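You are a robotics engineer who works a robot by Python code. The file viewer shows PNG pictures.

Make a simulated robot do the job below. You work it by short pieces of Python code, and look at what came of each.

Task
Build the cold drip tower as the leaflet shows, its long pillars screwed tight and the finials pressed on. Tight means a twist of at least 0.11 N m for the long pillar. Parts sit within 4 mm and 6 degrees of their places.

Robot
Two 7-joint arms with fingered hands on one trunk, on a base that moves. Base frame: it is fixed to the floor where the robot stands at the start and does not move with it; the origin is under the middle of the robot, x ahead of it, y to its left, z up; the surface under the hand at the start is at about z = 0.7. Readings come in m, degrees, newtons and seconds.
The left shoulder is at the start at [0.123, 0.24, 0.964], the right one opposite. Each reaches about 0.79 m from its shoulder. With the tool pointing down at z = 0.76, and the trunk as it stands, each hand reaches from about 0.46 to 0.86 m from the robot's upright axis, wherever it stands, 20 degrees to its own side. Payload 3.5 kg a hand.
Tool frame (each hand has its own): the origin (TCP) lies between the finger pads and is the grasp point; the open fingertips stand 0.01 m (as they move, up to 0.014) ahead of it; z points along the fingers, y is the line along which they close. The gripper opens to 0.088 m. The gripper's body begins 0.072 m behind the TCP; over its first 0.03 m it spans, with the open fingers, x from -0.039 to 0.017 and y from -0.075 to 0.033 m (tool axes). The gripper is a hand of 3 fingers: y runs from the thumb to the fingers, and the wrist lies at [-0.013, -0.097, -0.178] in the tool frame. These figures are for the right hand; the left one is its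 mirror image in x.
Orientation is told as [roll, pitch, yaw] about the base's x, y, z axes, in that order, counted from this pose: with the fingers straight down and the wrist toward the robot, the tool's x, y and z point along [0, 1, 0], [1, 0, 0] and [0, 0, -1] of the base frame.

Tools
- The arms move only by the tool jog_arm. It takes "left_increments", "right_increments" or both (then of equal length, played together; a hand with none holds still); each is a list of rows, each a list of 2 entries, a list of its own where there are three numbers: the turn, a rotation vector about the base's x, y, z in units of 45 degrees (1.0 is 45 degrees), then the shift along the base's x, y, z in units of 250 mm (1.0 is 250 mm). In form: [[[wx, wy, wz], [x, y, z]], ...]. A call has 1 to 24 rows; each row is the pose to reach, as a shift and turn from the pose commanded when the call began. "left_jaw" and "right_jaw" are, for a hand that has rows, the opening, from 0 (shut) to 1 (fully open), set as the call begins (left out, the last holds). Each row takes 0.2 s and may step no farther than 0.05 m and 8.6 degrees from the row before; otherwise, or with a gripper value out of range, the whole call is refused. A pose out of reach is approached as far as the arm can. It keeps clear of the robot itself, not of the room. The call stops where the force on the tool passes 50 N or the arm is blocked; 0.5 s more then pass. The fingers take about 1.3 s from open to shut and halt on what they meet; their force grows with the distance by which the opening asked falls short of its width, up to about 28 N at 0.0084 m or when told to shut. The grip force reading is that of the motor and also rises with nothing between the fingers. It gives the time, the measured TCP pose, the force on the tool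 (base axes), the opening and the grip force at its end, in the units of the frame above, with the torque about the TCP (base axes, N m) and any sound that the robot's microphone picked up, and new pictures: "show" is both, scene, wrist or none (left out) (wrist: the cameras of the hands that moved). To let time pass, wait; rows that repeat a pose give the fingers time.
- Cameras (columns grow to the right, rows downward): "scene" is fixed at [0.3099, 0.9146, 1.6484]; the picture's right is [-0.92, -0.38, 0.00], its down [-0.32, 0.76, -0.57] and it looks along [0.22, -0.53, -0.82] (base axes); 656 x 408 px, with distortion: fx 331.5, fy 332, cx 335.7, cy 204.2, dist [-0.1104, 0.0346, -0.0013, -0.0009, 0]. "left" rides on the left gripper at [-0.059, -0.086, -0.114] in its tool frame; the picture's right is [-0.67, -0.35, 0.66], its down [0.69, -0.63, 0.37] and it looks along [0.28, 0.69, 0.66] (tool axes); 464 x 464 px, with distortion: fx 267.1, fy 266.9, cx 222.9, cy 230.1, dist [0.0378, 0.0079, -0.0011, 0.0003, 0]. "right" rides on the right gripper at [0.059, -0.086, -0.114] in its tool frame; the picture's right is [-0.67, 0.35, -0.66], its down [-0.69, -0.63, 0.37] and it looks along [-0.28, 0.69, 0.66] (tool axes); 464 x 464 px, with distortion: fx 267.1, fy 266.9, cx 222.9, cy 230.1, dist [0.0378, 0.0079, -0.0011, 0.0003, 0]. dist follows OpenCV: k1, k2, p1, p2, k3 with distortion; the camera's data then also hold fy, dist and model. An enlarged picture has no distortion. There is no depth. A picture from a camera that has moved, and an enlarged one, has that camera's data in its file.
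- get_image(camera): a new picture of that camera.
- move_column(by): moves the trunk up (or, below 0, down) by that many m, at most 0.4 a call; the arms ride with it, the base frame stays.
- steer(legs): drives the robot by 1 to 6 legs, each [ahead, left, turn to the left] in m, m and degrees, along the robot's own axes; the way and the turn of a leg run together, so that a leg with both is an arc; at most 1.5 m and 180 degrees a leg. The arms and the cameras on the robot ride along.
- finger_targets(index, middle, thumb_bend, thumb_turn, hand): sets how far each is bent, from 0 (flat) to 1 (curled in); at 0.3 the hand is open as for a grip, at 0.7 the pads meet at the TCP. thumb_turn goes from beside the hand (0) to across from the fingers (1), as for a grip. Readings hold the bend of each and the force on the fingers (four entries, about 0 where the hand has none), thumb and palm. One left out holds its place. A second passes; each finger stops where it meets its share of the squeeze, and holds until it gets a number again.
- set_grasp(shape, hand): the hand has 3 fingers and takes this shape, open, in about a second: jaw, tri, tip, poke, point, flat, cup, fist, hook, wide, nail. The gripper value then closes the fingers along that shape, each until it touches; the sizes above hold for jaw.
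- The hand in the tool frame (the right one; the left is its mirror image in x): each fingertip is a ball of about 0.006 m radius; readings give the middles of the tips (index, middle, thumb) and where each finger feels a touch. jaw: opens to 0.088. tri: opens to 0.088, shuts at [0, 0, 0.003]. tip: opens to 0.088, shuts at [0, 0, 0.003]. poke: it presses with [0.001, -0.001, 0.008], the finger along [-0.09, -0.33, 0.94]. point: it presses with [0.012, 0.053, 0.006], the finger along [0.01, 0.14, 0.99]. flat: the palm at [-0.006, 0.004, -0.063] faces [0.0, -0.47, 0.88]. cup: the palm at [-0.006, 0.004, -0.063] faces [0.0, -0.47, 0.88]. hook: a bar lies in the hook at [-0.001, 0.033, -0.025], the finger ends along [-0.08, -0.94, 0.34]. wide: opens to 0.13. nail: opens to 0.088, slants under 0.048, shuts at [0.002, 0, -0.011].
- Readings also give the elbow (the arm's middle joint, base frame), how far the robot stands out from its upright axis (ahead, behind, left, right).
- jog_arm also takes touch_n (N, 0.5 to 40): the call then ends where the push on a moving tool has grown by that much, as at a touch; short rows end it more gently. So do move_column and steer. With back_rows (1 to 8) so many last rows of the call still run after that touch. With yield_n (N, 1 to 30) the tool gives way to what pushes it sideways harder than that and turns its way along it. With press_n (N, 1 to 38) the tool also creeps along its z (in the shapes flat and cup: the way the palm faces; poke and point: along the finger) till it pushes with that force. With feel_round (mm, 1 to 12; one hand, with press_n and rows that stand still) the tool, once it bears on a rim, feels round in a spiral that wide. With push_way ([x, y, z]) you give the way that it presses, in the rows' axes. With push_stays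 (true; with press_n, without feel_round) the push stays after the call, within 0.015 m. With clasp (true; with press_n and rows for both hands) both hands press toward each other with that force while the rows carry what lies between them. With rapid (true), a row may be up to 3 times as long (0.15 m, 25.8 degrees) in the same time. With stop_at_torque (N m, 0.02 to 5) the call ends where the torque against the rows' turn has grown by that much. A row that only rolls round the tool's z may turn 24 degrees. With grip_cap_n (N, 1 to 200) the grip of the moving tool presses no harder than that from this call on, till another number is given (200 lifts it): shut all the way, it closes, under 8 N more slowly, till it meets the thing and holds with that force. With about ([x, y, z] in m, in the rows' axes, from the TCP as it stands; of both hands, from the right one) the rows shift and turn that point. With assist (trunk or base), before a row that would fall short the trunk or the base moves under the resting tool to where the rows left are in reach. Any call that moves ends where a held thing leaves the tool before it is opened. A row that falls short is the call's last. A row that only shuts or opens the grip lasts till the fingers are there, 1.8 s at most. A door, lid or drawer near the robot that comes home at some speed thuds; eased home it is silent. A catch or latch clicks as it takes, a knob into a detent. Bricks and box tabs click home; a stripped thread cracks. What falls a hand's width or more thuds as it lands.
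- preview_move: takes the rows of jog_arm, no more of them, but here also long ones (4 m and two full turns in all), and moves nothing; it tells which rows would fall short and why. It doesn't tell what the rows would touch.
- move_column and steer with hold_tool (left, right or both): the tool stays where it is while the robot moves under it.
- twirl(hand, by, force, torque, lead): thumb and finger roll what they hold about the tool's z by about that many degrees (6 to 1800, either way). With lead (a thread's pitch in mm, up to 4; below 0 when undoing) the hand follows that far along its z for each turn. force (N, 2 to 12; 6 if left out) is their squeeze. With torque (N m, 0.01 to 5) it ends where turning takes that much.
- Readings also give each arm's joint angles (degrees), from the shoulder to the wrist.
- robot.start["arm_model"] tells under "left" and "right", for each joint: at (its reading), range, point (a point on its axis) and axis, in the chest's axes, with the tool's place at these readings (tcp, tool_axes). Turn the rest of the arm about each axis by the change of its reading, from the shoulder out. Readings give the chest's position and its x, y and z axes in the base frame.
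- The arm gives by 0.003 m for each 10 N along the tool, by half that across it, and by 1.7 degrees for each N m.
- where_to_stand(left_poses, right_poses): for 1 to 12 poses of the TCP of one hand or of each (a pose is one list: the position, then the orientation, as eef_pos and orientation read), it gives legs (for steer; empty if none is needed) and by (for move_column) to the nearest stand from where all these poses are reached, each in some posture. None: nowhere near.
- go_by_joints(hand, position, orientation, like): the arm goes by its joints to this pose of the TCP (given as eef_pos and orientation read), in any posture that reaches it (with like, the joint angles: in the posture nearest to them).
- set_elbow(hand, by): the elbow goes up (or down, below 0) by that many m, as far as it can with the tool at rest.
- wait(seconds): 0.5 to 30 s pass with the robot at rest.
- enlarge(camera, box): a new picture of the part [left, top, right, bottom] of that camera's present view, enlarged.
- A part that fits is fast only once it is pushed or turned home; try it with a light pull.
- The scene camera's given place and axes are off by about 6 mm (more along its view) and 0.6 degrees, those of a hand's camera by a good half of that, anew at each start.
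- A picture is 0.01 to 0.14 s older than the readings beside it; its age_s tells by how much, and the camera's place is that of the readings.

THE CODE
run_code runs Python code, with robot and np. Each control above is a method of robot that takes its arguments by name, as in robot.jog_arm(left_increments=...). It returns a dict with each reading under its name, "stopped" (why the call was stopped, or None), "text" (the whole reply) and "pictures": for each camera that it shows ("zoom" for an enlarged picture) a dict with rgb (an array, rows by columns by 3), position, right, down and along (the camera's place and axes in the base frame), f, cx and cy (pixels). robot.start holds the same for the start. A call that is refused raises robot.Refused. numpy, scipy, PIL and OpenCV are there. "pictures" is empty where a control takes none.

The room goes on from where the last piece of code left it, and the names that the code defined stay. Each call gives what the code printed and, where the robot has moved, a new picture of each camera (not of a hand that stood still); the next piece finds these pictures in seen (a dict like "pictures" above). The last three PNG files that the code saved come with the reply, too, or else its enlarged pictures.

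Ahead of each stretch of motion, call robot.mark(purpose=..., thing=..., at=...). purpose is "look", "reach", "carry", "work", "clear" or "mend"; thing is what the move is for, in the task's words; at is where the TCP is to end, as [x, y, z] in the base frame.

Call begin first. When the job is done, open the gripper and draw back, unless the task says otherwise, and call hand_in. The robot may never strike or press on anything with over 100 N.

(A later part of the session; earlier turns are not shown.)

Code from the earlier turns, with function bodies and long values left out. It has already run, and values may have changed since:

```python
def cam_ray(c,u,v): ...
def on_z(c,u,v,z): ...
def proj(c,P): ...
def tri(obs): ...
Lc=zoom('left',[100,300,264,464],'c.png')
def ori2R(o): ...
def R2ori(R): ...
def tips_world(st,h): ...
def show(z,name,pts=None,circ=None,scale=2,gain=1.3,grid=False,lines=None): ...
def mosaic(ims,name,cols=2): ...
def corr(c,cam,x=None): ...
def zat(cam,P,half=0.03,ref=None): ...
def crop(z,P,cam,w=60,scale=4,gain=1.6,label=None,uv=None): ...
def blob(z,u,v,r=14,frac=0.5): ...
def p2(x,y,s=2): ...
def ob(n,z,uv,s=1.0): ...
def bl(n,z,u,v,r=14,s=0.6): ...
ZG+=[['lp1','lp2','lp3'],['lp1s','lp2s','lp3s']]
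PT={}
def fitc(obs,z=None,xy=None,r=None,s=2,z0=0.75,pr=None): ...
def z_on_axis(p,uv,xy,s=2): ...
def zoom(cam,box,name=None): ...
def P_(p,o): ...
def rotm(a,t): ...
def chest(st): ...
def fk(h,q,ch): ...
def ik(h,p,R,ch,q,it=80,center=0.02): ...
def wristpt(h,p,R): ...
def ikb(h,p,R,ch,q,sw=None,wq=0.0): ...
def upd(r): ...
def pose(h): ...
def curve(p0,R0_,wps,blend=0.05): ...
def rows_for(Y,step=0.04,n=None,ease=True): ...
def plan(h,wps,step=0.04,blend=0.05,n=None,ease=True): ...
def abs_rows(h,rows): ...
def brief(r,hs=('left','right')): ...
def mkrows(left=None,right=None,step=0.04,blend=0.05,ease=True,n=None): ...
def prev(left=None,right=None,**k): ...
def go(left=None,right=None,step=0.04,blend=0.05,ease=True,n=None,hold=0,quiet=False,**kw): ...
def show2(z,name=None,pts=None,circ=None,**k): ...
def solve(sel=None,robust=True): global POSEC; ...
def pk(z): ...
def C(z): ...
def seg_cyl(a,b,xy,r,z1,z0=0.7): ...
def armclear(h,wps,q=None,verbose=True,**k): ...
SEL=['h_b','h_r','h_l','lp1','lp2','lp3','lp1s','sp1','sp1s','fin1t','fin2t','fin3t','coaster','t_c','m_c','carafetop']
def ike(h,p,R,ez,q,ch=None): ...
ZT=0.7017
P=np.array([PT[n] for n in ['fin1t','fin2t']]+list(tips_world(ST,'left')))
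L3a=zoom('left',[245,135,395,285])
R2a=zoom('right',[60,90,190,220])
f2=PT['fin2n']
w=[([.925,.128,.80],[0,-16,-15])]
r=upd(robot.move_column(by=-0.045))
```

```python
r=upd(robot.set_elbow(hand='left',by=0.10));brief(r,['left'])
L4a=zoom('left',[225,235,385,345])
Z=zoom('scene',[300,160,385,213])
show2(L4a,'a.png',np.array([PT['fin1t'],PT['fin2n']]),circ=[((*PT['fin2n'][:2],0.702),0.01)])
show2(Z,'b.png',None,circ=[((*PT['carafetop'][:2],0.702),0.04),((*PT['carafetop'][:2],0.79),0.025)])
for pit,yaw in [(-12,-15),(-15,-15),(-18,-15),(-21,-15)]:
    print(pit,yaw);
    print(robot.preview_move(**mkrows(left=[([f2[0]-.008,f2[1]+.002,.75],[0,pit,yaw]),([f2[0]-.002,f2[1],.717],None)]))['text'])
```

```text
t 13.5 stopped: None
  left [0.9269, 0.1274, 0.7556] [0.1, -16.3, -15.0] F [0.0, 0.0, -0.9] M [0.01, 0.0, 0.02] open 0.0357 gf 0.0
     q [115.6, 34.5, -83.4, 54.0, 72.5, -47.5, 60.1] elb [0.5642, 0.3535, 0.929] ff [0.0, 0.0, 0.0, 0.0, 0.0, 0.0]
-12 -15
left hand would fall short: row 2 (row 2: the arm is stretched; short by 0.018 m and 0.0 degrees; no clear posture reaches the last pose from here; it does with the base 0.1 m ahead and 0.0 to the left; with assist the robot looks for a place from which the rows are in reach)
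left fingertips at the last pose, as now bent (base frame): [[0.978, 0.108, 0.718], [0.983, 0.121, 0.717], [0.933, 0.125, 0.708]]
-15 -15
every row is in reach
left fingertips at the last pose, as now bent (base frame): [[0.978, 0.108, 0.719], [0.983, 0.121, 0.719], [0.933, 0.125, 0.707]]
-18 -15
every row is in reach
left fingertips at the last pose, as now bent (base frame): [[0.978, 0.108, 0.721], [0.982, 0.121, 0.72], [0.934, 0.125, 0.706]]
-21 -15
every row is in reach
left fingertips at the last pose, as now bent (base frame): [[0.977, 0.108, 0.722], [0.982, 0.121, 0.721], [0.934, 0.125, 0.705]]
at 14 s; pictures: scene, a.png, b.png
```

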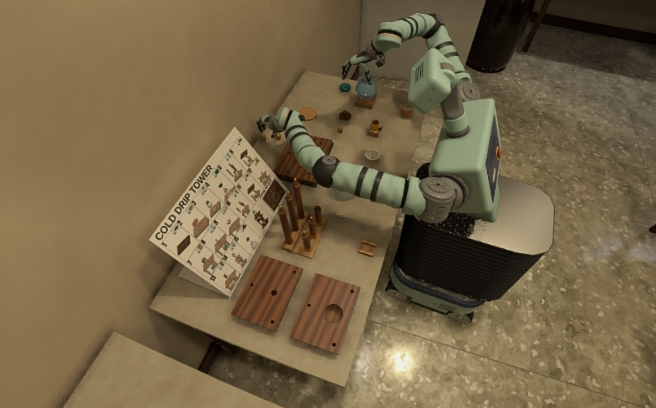

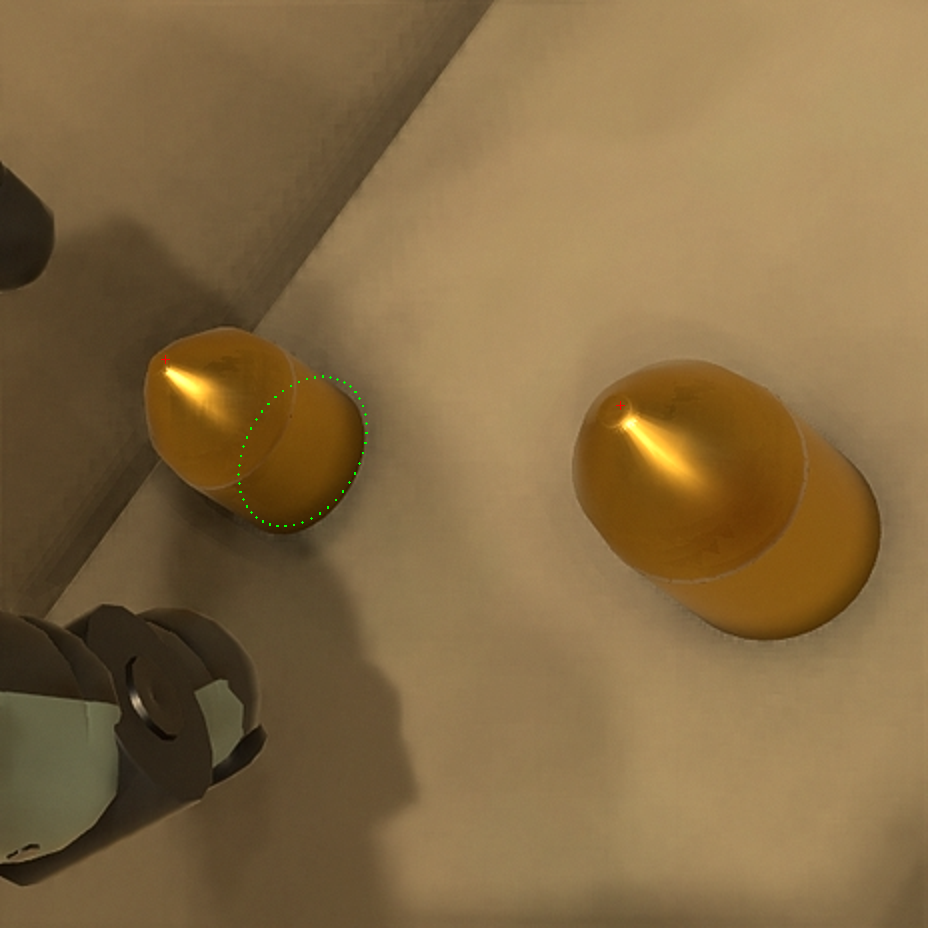

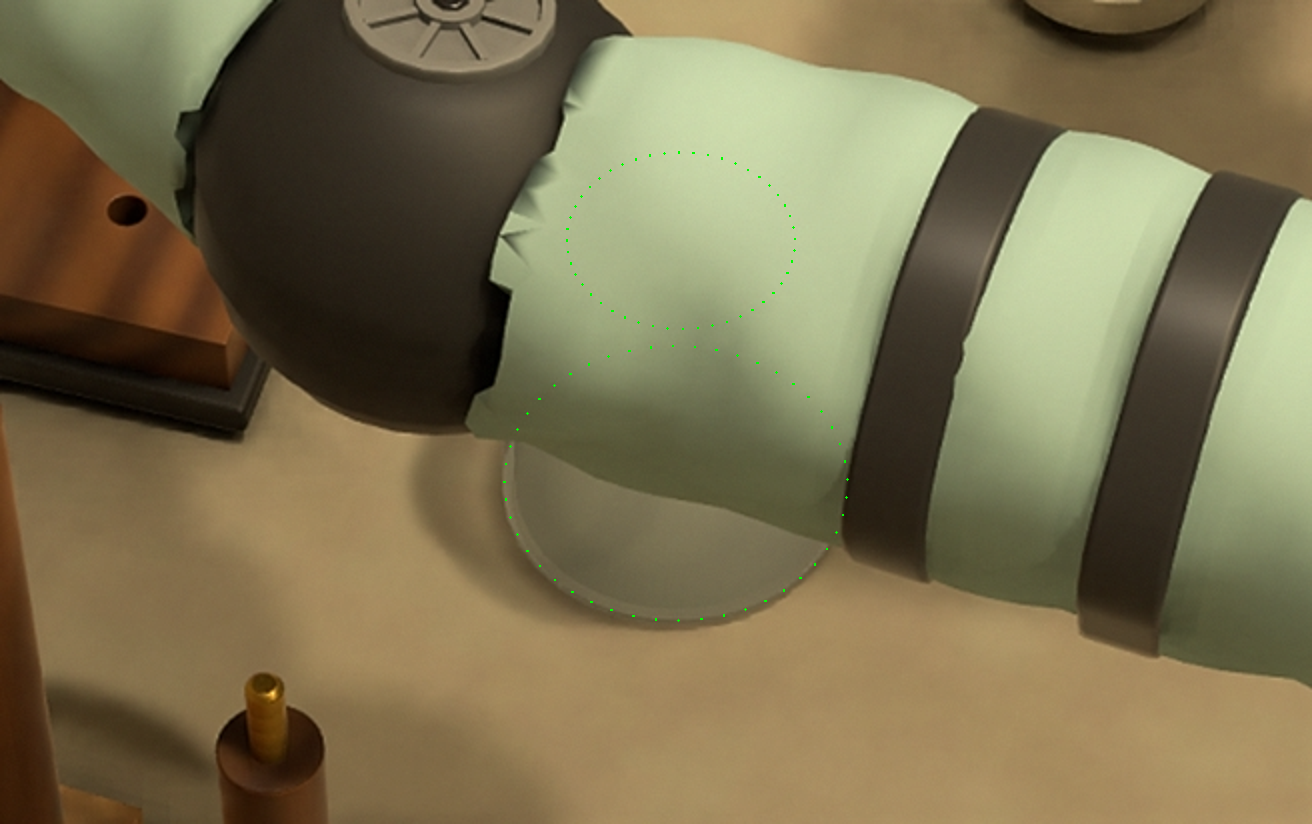

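```python
Zw=zoom('scene',[335,30,400,85]);Zw2=zoom('scene',[180,330,260,390]);Rw=zoom('right',[260,370,350,460]);Lw=Lc
show2(Zw,'a.png',gain=2.5);show2(Zw2,'b.png',gain=4);show2(Rw,'c.png',gain=2)
```

```text
at 14 s; pictures: a.png, b.png, c.png
```

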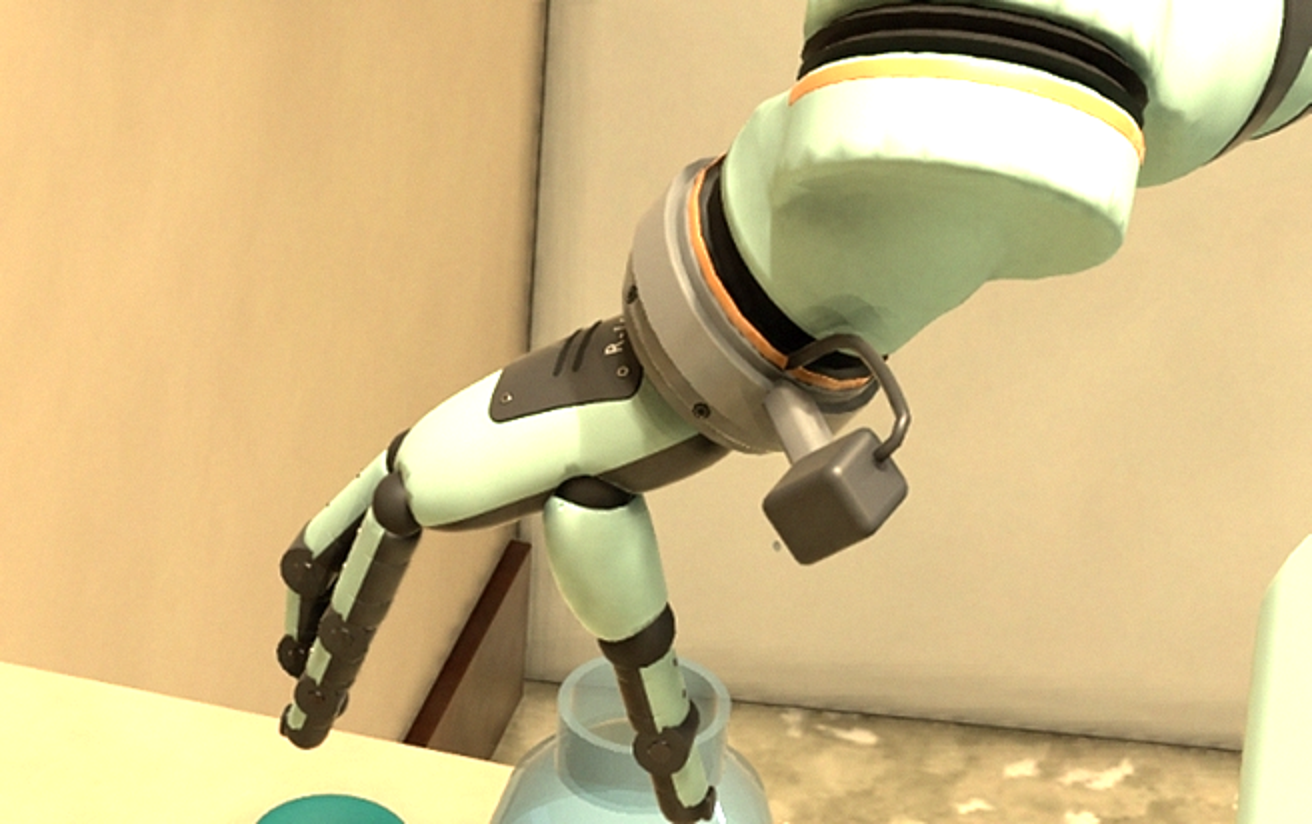

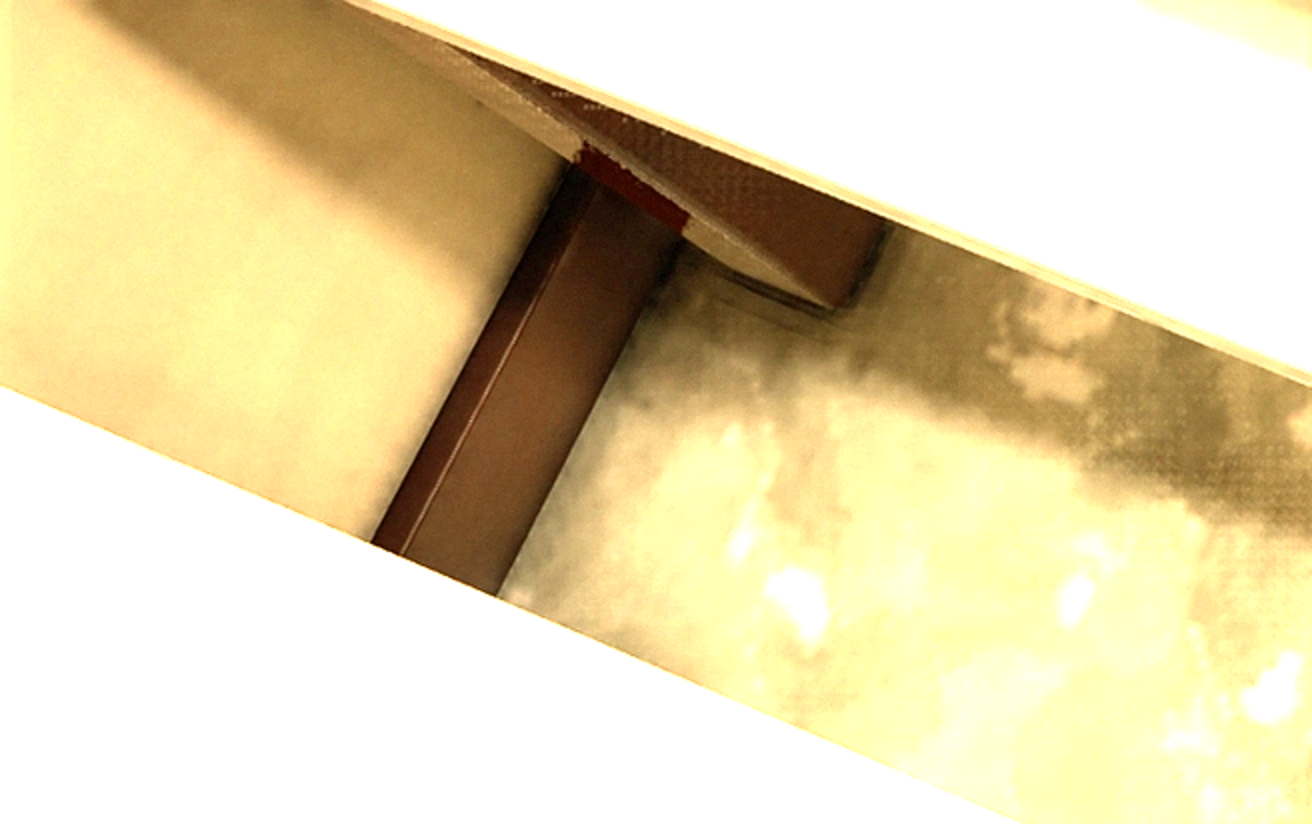

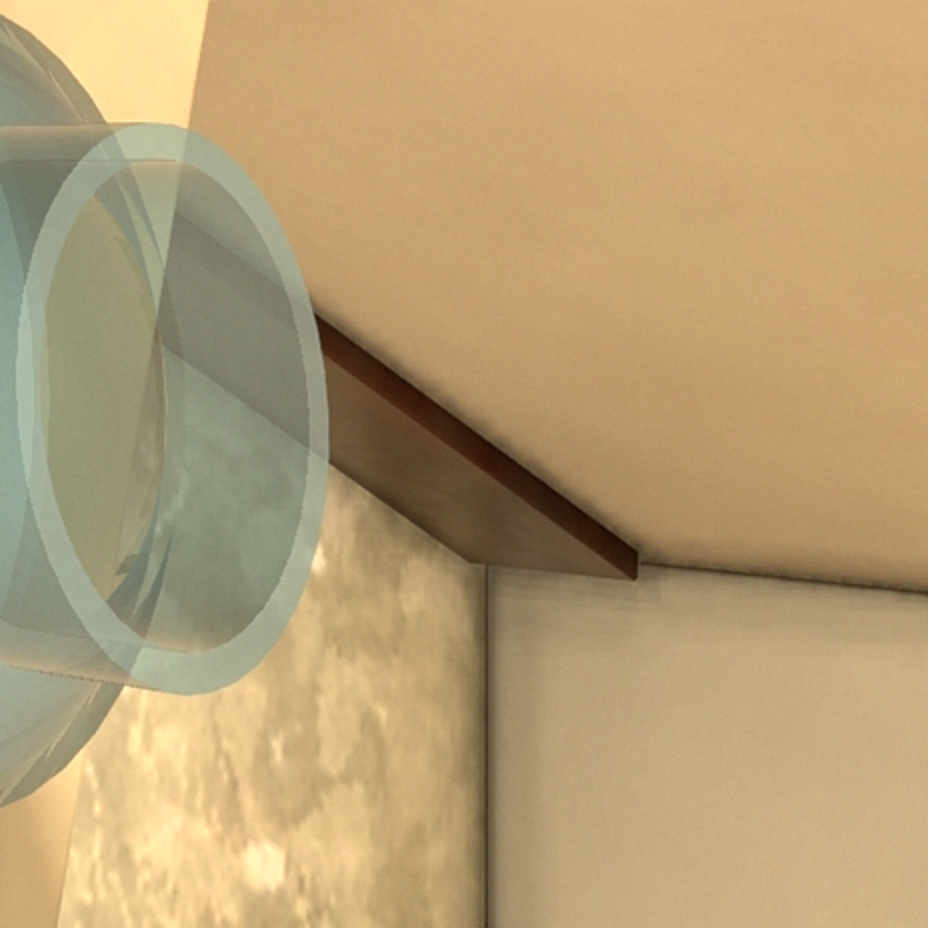

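```python
a=on_z(C(Zw),*p2(524,692),0);b=on_z(C(Zw2),*p2(498,596),0);c=on_z(C(Zw2),*p2(640,305),0);print(a,b,c,on_z(C(Rw),*p2(472,562),0))
print(tri([(C(Zw),*p2(511,540)),(C(Rw),*p2(638,551))]),tri([(C(Zw),*p2(531,544)),(C(Rw),*p2(636,579))]))
print('skirting face at y=0.118:',a[0]+(b[0]-a[0])*(0.118-a[1])/(b[1]-a[1]))
print('table back',on_z(C(L4a),*p2(495,0),ZT),on_z(C(L4a),*p2(50,612),ZT))
```

```text
[ 1.0721 -1.4242  0.    ] [0.9419 0.9706 0.    ] [0.95   0.8678 0.    ] [ 1.07   -1.4281  0.    ]
(array([ 1.11  , -1.4985,  0.047 ]), [0.0010355934942845554, 0.0010355934942844148]) (array([ 1.1015, -1.5114,  0.0387]), [0.0009307455824079854, 0.0009307455824079314])
skirting face at y=0.118: 0.9882510228413335
table back [0.9834 0.0555 0.7017] [0.9779 0.1587 0.7017]
at 14 s; pictures: none, as the robot has not moved
```

```python
Zx=zoom('scene',[245,105,300,145]);Rx=zoom('right',[95,45,175,125])
p,R=pose('left')
g=[p+R@[0.01,y,z_] for y in (0.03,0.04,0.05) for z_ in (0,-0.02,-0.04)]
show2(Zx,'a.png',np.array(g),gain=2);show2(Rx,'b.png',np.array(g),gain=2)
print(proj(C(Zx),g)*2);print(proj(C(Rx),g)*2)
```

```text
[[413.1221 508.6821]
 [414.4679 445.3387]
 [415.8519 380.1971]
 [375.0425 477.2626]
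 [375.8547 413.5318]
 [376.6899 347.9933]
 [337.0243 445.8939]
 [337.3047 381.777 ]
 [337.593  315.843 ]]
[[494.8075 456.1307]
 [527.2834 355.9293]
 [562.4193 247.5206]
 [553.3029 440.0898]
 [587.6541 340.4925]
 [624.7831 232.8414]
 [610.4349 424.4228]
 [646.5637 325.4293]
 [685.5773 218.5316]]
at 14 s; pictures: a.png, b.png
```

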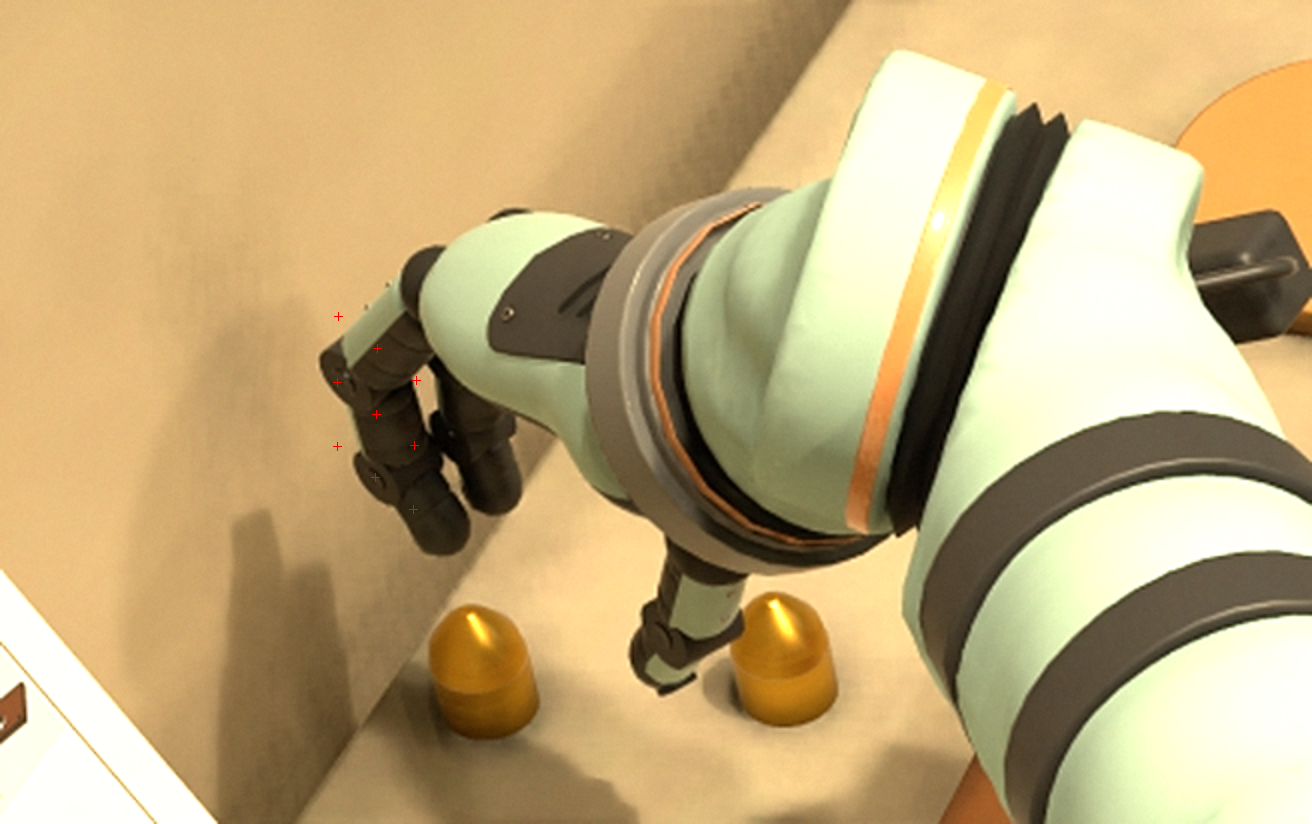

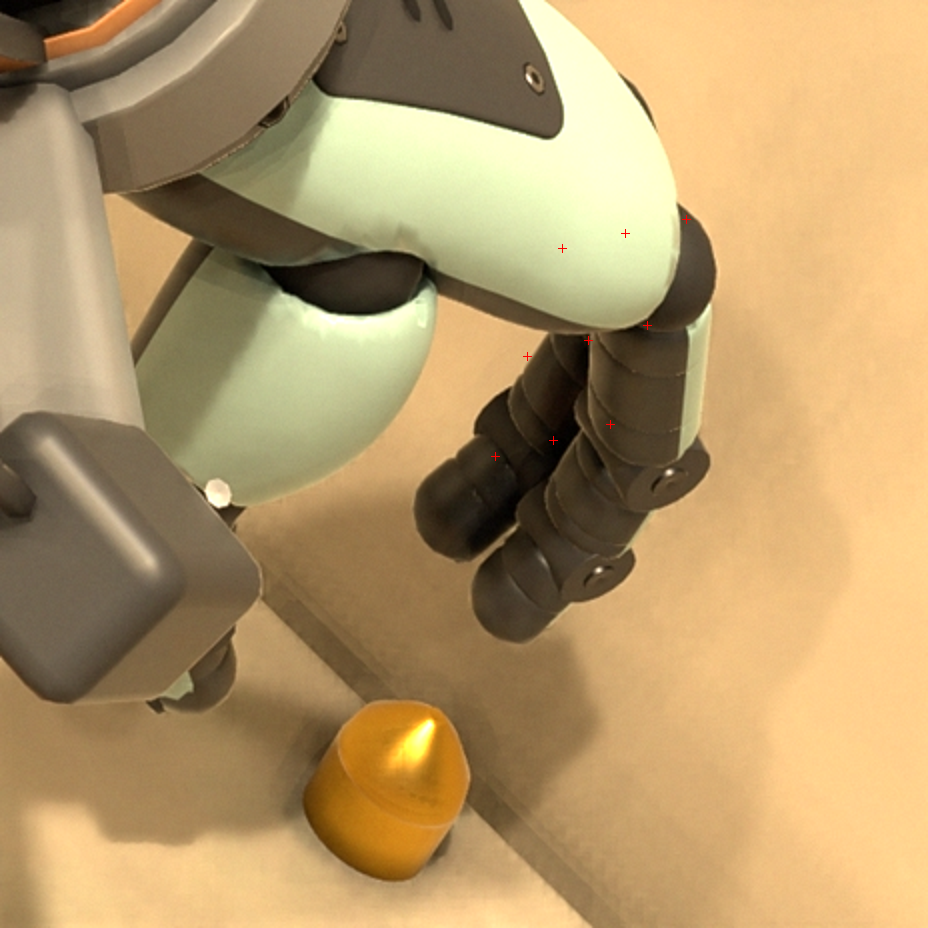

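```python
robot.mark(purpose='reach',thing='finial',at=[0.9553,0.118,0.7185])
r=go(left=[([.953,.1185,.744],[0,-16.5,-15]),([.9553,.118,.7187],None)],step=0.012,blend=0.012,left_jaw=0.345,touch_n=3)
print(r['left_fingertips'])
L5=zoom('left',[190,215,320,345]);show2(L5,'a.png',np.array([PT['fin2n']]),gain=2)
```

```text
t 16.9 stopped: None
  left [0.9549, 0.1187, 0.7176] [-0.1, -16.1, -15.0] F [-0.1, 0.3, 0.1] M [0.01, 0.03, 0.01] open 0.0313 gf 0.0
     q [112.5, 21.9, -79.7, 30.0, 78.3, -39.4, 41.2] elb [0.5567, 0.2958, 0.8981] ff [0.0, 0.1, 0.0, 0.1, 0.0, 0.1]
  > left joints allow a turn about the tool's z of: [0.0, -20.0]
[[-0.0059, 0.0202, 0.0026], [0.009, 0.0215, 0.0034], [0.0, -0.0218, 0.0017]]
at 17 s; pictures: scene, left, a.png
```

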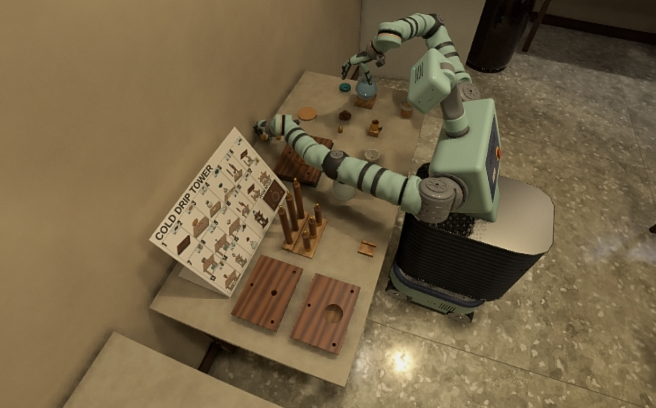

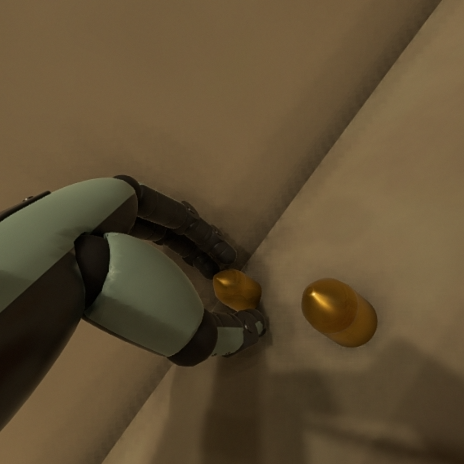

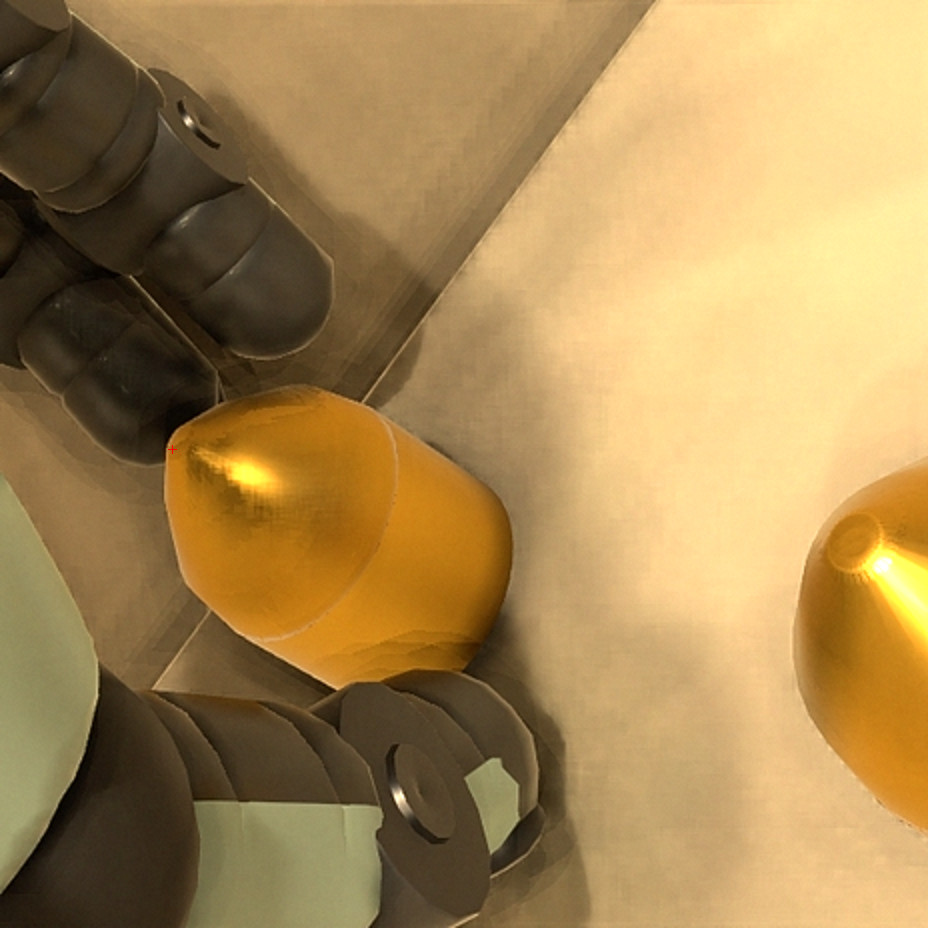

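```python
def grip(h,val=0.0,cap=None,n=1,**kw):
    a={h+'_increments':[[[0,0,0],[0,0,0]]]*n,h+'_jaw':val}
    if cap: a['grip_cap_n']=cap
    r=upd(robot.jog_arm(**a,**kw));brief(r,[h]);print('   tips',r[h+'_fingertips']);return r
r=grip('left',0.0,7)
wB=[([.945,.118,.775],None),([.78,.07,.80],[0,-16.3,-22]),([.632,.055,.775],[0,-16.3,-28]),([.632,.055,.728],None)]
prev(left=wB);armclear('left',wB)
```

```text
t 18.6 stopped: None
  left [0.9547, 0.1184, 0.7176] [-0.1, -16.1, -15.1] F [0.6, 0.7, -0.2] M [0.02, 0.04, 0.04] open 0.0143 gf 5.3
     q [112.5, 21.9, -79.7, 30.0, 78.3, -39.4, 41.1] elb [0.5589, 0.2944, 0.8973] ff [1.8, 1.3, 0.0, 0.0, 3.5, 0.0]
  > left joints allow a turn about the tool's z of: [0.0, -20.0]
   tips [[-0.0049, 0.0115, 0.0026], [0.009, 0.0108, 0.0026], [0.0003, -0.0154, 0.0014]]
every row is in reach
left fingertips at the last pose, as now bent (base frame): [[0.64, 0.045, 0.729], [0.646, 0.058, 0.729], [0.619, 0.061, 0.722]]
left end q [113.  45. -86. 125.  56. -86. 116.] elbow [0.553 0.412 0.929] err 0.0 close: {('upper', 'lp1'): np.float64(0.028), ('upper', 'lp2'): np.float64(0.036), ('fore', 'lp1'): np.float64(0.027), ('fore', 'lp2'): np.float64(0.039)}
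at 19 s; pictures: scene, left
```

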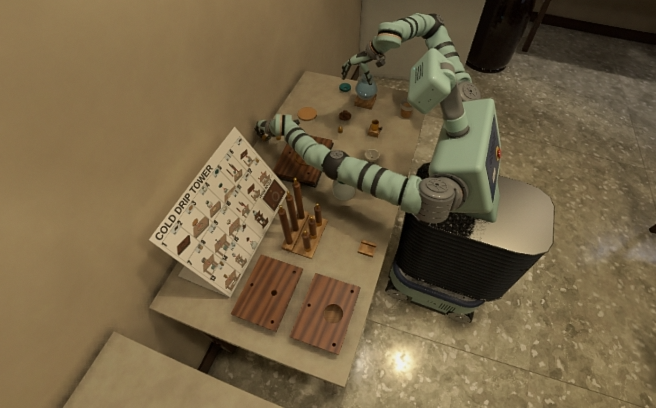

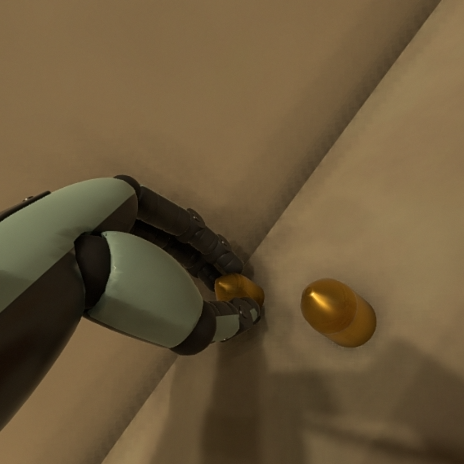

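```python
robot.mark(purpose='carry',thing='finial',at=[0.632,0.055,0.7176])
wB=[([.947,.118,.775],None),([.78,.07,.80],[-0.1,-16.1,-22]),([.632,.055,.775],[-0.1,-16.1,-28]),([.632,.055,.728],None)]
r=go(left=wB,step=0.03,blend=0.04)
L6=zoom('left',[190,215,320,345]);show2(L6,'a.png',None,gain=2)
```

```text
t 23.1 stopped: None
  left [0.6326, 0.0547, 0.7293] [-0.1, -16.3, -28.0] F [-0.9, 0.5, -0.2] M [-0.02, 0.0, 0.01] open 0.0131 gf 6.8
     q [116.6, 45.7, -88.8, 125.5, 56.1, -84.8, 118.5] elb [0.5536, 0.4103, 0.944] ff [3.3, 2.7, 0.1, 0.0, 5.7, 0.1]
  > left joints allow a turn about the tool's z of: [50.0, -40.0]
at 23 s; pictures: scene, left, a.png
```

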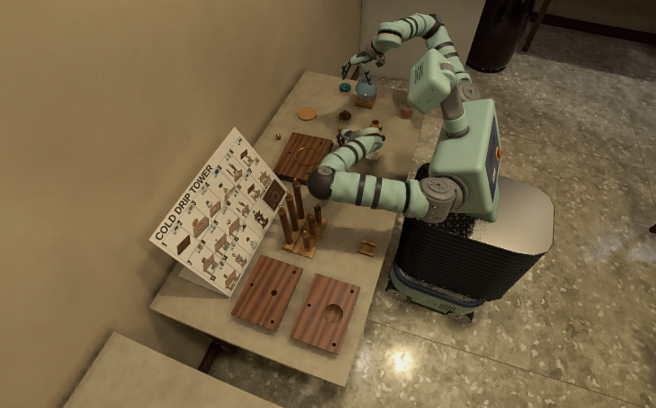

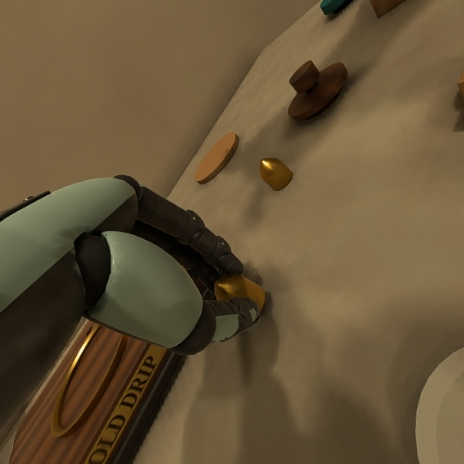

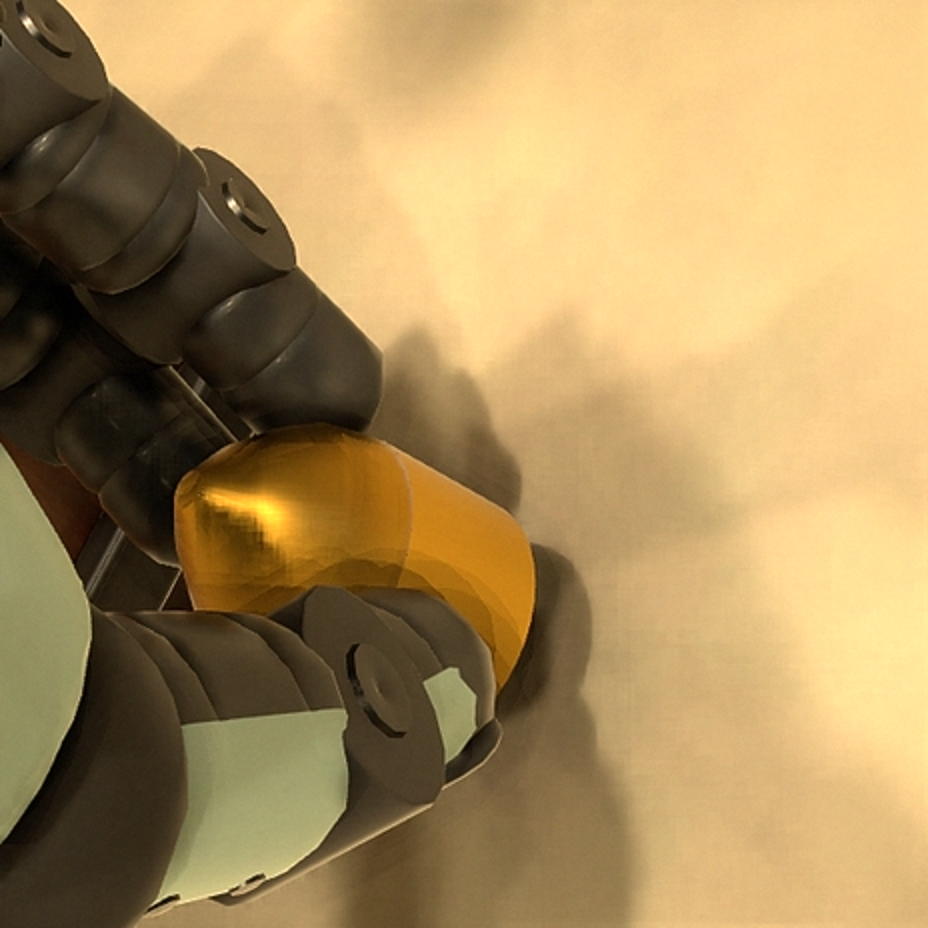

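```python
p,R=pose('left')
r=go(left=[([p[0],p[1],0.716],None)],step=0.004,ease=False,touch_n=1.8)
robot.mark(purpose='clear',thing='finial',at=[0.59,0.2,0.85])
r=grip('left',0.36)
L7=zoom('left',[190,215,320,345]);show2(L7,'a.png',None,gain=2)
```

```text
t 24.6 stopped: stopped in row 4 (left hand): the force on the tool changed by as much as was asked; the commanded pose now lies on the row's line, as far along as the tool got
  left [0.6317, 0.0559, 0.7177] [-0.1, -16.3, -28.0] F [-0.3, 0.2, 0.4] M [0.02, -0.02, -0.02] open 0.013 gf 6.9
     q [115.0, 45.2, -89.3, 125.1, 54.1, -84.8, 118.7] elb [0.5532, 0.4102, 0.9345] ff [3.6, 3.1, 0.1, 0.1, 6.0, 0.0]
  > left joints allow a turn about the tool's z of: [60.0, -40.0]
  > stopped in row 4 (left hand): the force on the tool changed by as much as was asked; the commanded pose now lies on the row's line, as far along as the tool got
t 26.1 stopped: None
  left [0.6318, 0.0559, 0.7176] [-0.1, -16.3, -28.0] F [-0.4, 0.1, 0.8] M [0.02, -0.01, -0.01] open 0.0318 gf 0.0
     q [114.9, 45.2, -89.3, 125.1, 54.0, -84.8, 118.7] elb [0.5532, 0.4102, 0.9345] ff [0.0, 0.1, 0.1, 0.1, 0.1, 0.0]
  > left joints allow a turn about the tool's z of: [60.0, -40.0]
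   tips [[-0.0047, 0.0225, 0.0028], [0.0096, 0.0225, 0.0033], [-0.0002, -0.0219, 0.0022]]
at 26 s; pictures: scene, left, a.png
```

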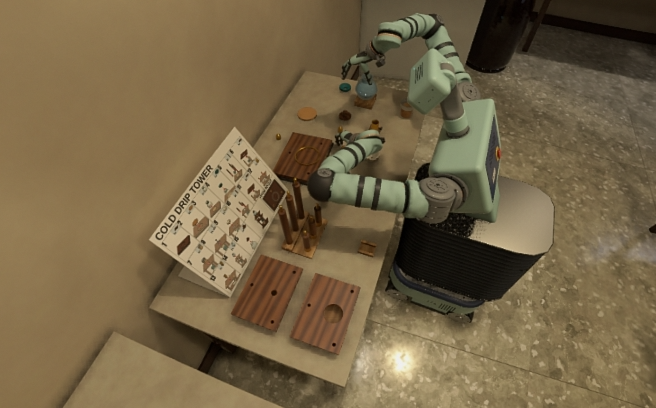

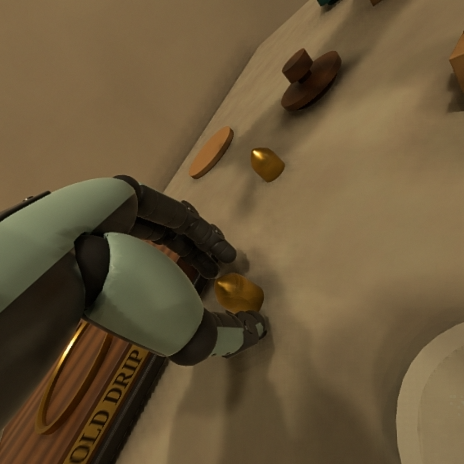

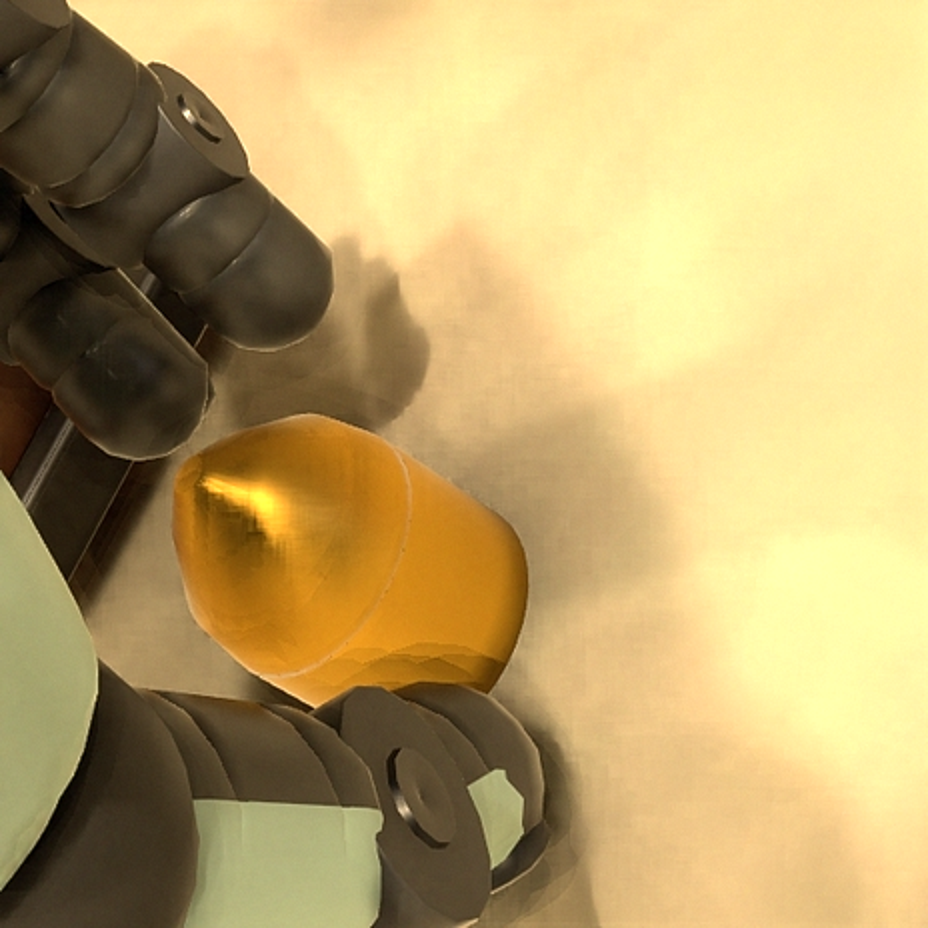

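```python
wl=[([.632,.058,.79],None),([.60,.16,.85],[0,-6,-42]),([.56,.242,.835],[0,0,-50])]
wr=[([.80,.03,.90],[0,-6,6]),([.897,.091,.765],[0,-10,10])]
prev(left=wl,right=wr);armclear('left',wl);armclear('right',wr);armclear('right',wr+[([.903,.094,.717],None)])
prev(right=wr+[([.903,.094,.717],None)]);
```

```text
every row is in reach
left fingertips at the last pose, as now bent (base frame): [[0.57, 0.221, 0.832], [0.582, 0.231, 0.832], [0.546, 0.258, 0.833]]
right fingertips at the last pose, as now bent (base frame): [[0.943, 0.105, 0.773], [0.947, 0.091, 0.773], [0.848, 0.083, 0.757]]
left end q [123.  94. -75. 138. 113. -63.  44.] elbow [0.392 0.587 1.013] err 0.0 close: {('upper', 'lp1'): np.float64(0.034), ('fore', 'lp1'): np.float64(0.037)}
right end q [ 115.   31.  -74.   55. -141.   65. -148.] elbow [ 0.564 -0.139  0.922] err 0.0 close: {}
right end q [ 111.   28.  -75.   50. -143.   59. -146.] elbow [ 0.563 -0.127  0.895] err 0.0 close: {('hand', 'base'): np.float64(0.023)}
every row is in reach
right fingertips at the last pose, as now bent (base frame): [[0.949, 0.108, 0.725], [0.953, 0.094, 0.725], [0.854, 0.086, 0.709]]
at 26 s; pictures: scene
```

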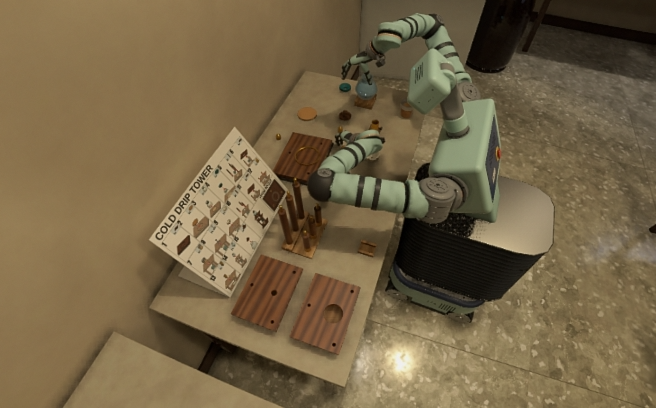

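```python
wr=[([.80,.03,.90],[0,-4,6]),([.899,.092,.76],[0,-7,10])]
prev(right=wr+[([.903,.094,.7165],None)]);
robot.mark(purpose='reach',thing='finial',at=[0.903,0.094,0.7165])
r=go(left=wl,right=wr,step=0.035,left_jaw=0.85,right_jaw=0.39)
R3a=zoom('right',[110,200,290,380]);show2(R3a,'a.png',np.array([PT['fin1t'],PT['c_fr'],PT['h_b']]),circ=[((*PT['fin1t'][:2],0.702),0.01)],gain=1.6)
print(r['right_fingertips'],r['left_fingertips'])
```

```text
every row is in reach
right fingertips at the last pose, as now bent (base frame): [[0.95, 0.108, 0.722], [0.953, 0.094, 0.721], [0.854, 0.086, 0.711]]
t 29.9 stopped: None
  left [0.5598, 0.243, 0.8341] [-0.1, 0.2, -49.8] F [0.0, 0.3, -0.2] M [0.0, -0.04, -0.01] open 0.0742 gf 0.0
     q [125.7, 94.0, -77.5, 139.3, 113.0, -63.4, 45.8] elb [0.392, 0.5879, 1.0168] ff [0.1, 0.0, 0.0, 0.0, 0.0, 0.0]
  right [0.8987, 0.0929, 0.7631] [0.1, -7.1, 9.8] F [0.0, 0.0, -1.1] M [0.0, 0.01, 0.0] open 0.0338 gf 0.0
     q [116.3, 30.8, -75.7, 52.6, -136.5, 66.1, -151.4] elb [0.565, -0.1309, 0.9259] ff [0.0, 0.0, 0.1, 0.0, 0.0, 0.1]
  > left joints allow a turn about the tool's z of: [70.0, -20.0]
  > right joints allow a turn about the tool's z of: [40.0, -10.0]
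[[0.0044, 0.0224, 0.003], [-0.0087, 0.0234, 0.0029], [0.0005, -0.0229, 0.0021]] [[-0.0049, 0.0433, 0.0037], [0.0097, 0.0426, 0.0027], [0.0, -0.0443, 0.0017]]
at 30 s; pictures: scene, right, left, a.png
```

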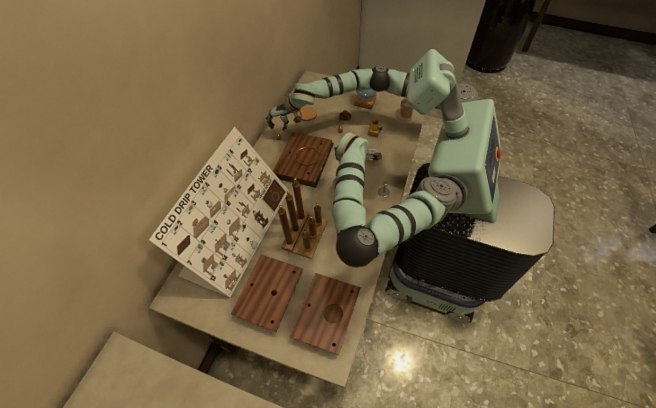

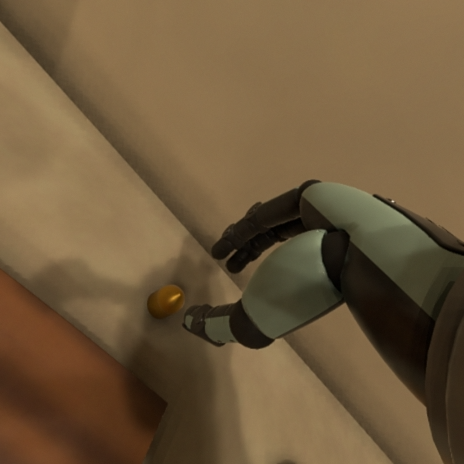

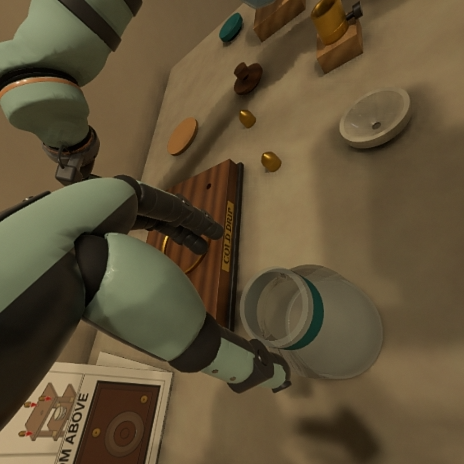

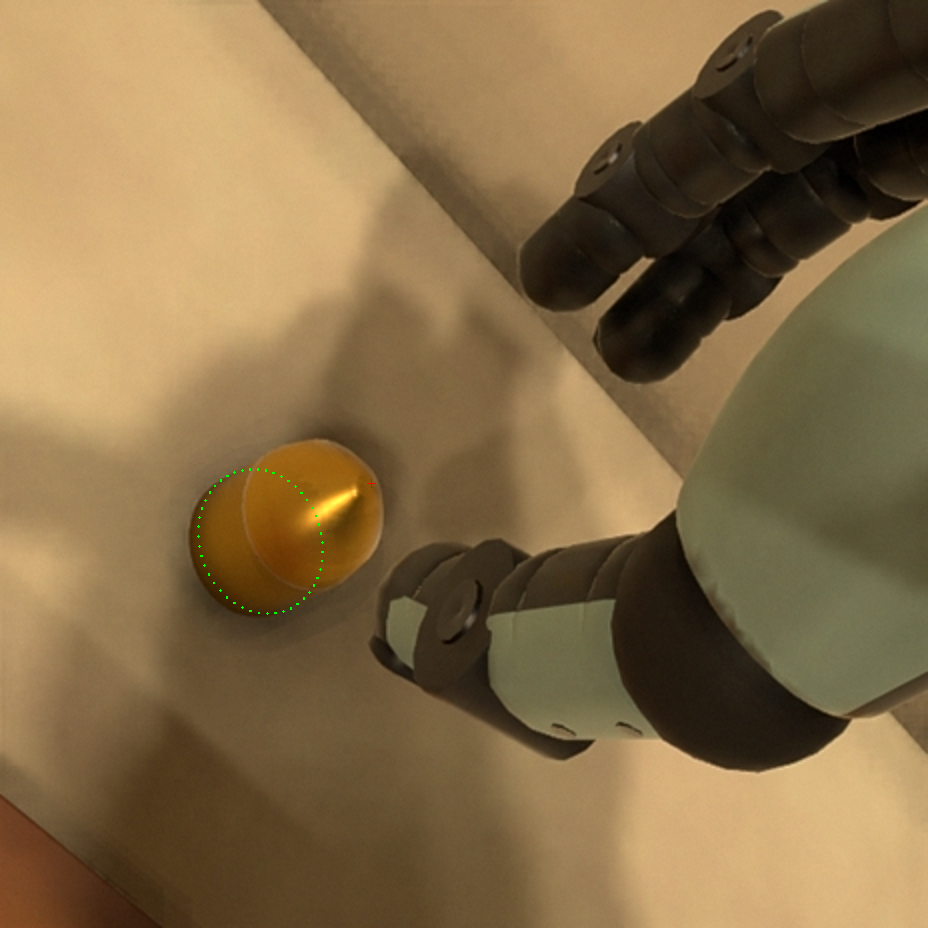

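```python
ob('fin1t',R3a,p2(362,487),2)
f=on_z(C(R3a),*p2(362,487),0.7268);print(f)
f=(f+PT['fin1t'])/2
Rr=ori2R([0,-7,10]);tgt=np.array([f[0],f[1],0.7125])-Rr@[-0.0015,0,0.003];print(tgt)
r=go(right=[([tgt[0],tgt[1],.74],Rr),(tgt,None)],step=0.015,blend=0.01)
r=grip('right',0.0,7)
wA=[([.895,.09,.775],None),([.755,-.04,.775],[0,-7,5]),([.755,-.04,tgt[2]+0.008],None)]
prev(right=wA);armclear('right',wA)
```

```text
[0.9027 0.0932 0.7268]
[0.9028 0.0942 0.7155]
t 31.6 stopped: None
  right [0.904, 0.0933, 0.7148] [0.1, -6.9, 10.3] F [-0.2, -0.4, -0.4] M [0.0, 0.01, 0.0] open 0.0338 gf 0.0
     q [112.2, 28.3, -76.3, 49.5, -137.4, 60.7, -149.6] elb [0.5642, -0.1261, 0.9053] ff [0.0, 0.0, 0.1, 0.0, 0.1, 0.1]
  > right joints allow a turn about the tool's z of: [40.0, -10.0]
t 33.1 stopped: None
  right [0.904, 0.0932, 0.715] [0.1, -6.9, 10.3] F [-0.3, 0.3, 0.1] M [-0.01, 0.03, 0.02] open 0.013 gf 5.0
     q [112.2, 28.3, -76.3, 49.5, -137.4, 60.8, -149.6] elb [0.5618, -0.1243, 0.9007] ff [3.1, 0.9, 0.0, 0.0, 4.1, 0.1]
  > right joints allow a turn about the tool's z of: [40.0, -10.0]
   tips [[0.0065, 0.0102, 0.0041], [-0.0091, 0.0107, 0.0032], [-0.0005, -0.0161, 0.002]]
every row is in reach
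right fingertips at the last pose, as now bent (base frame): [[0.763, -0.033, 0.72], [0.765, -0.048, 0.721], [0.738, -0.041, 0.719]]
right end q [ 106.   67.  -80.  110. -154.   76. -125.] elbow [ 0.504 -0.312  0.935] err 0.0 close: {}
at 33 s; pictures: scene, right
```

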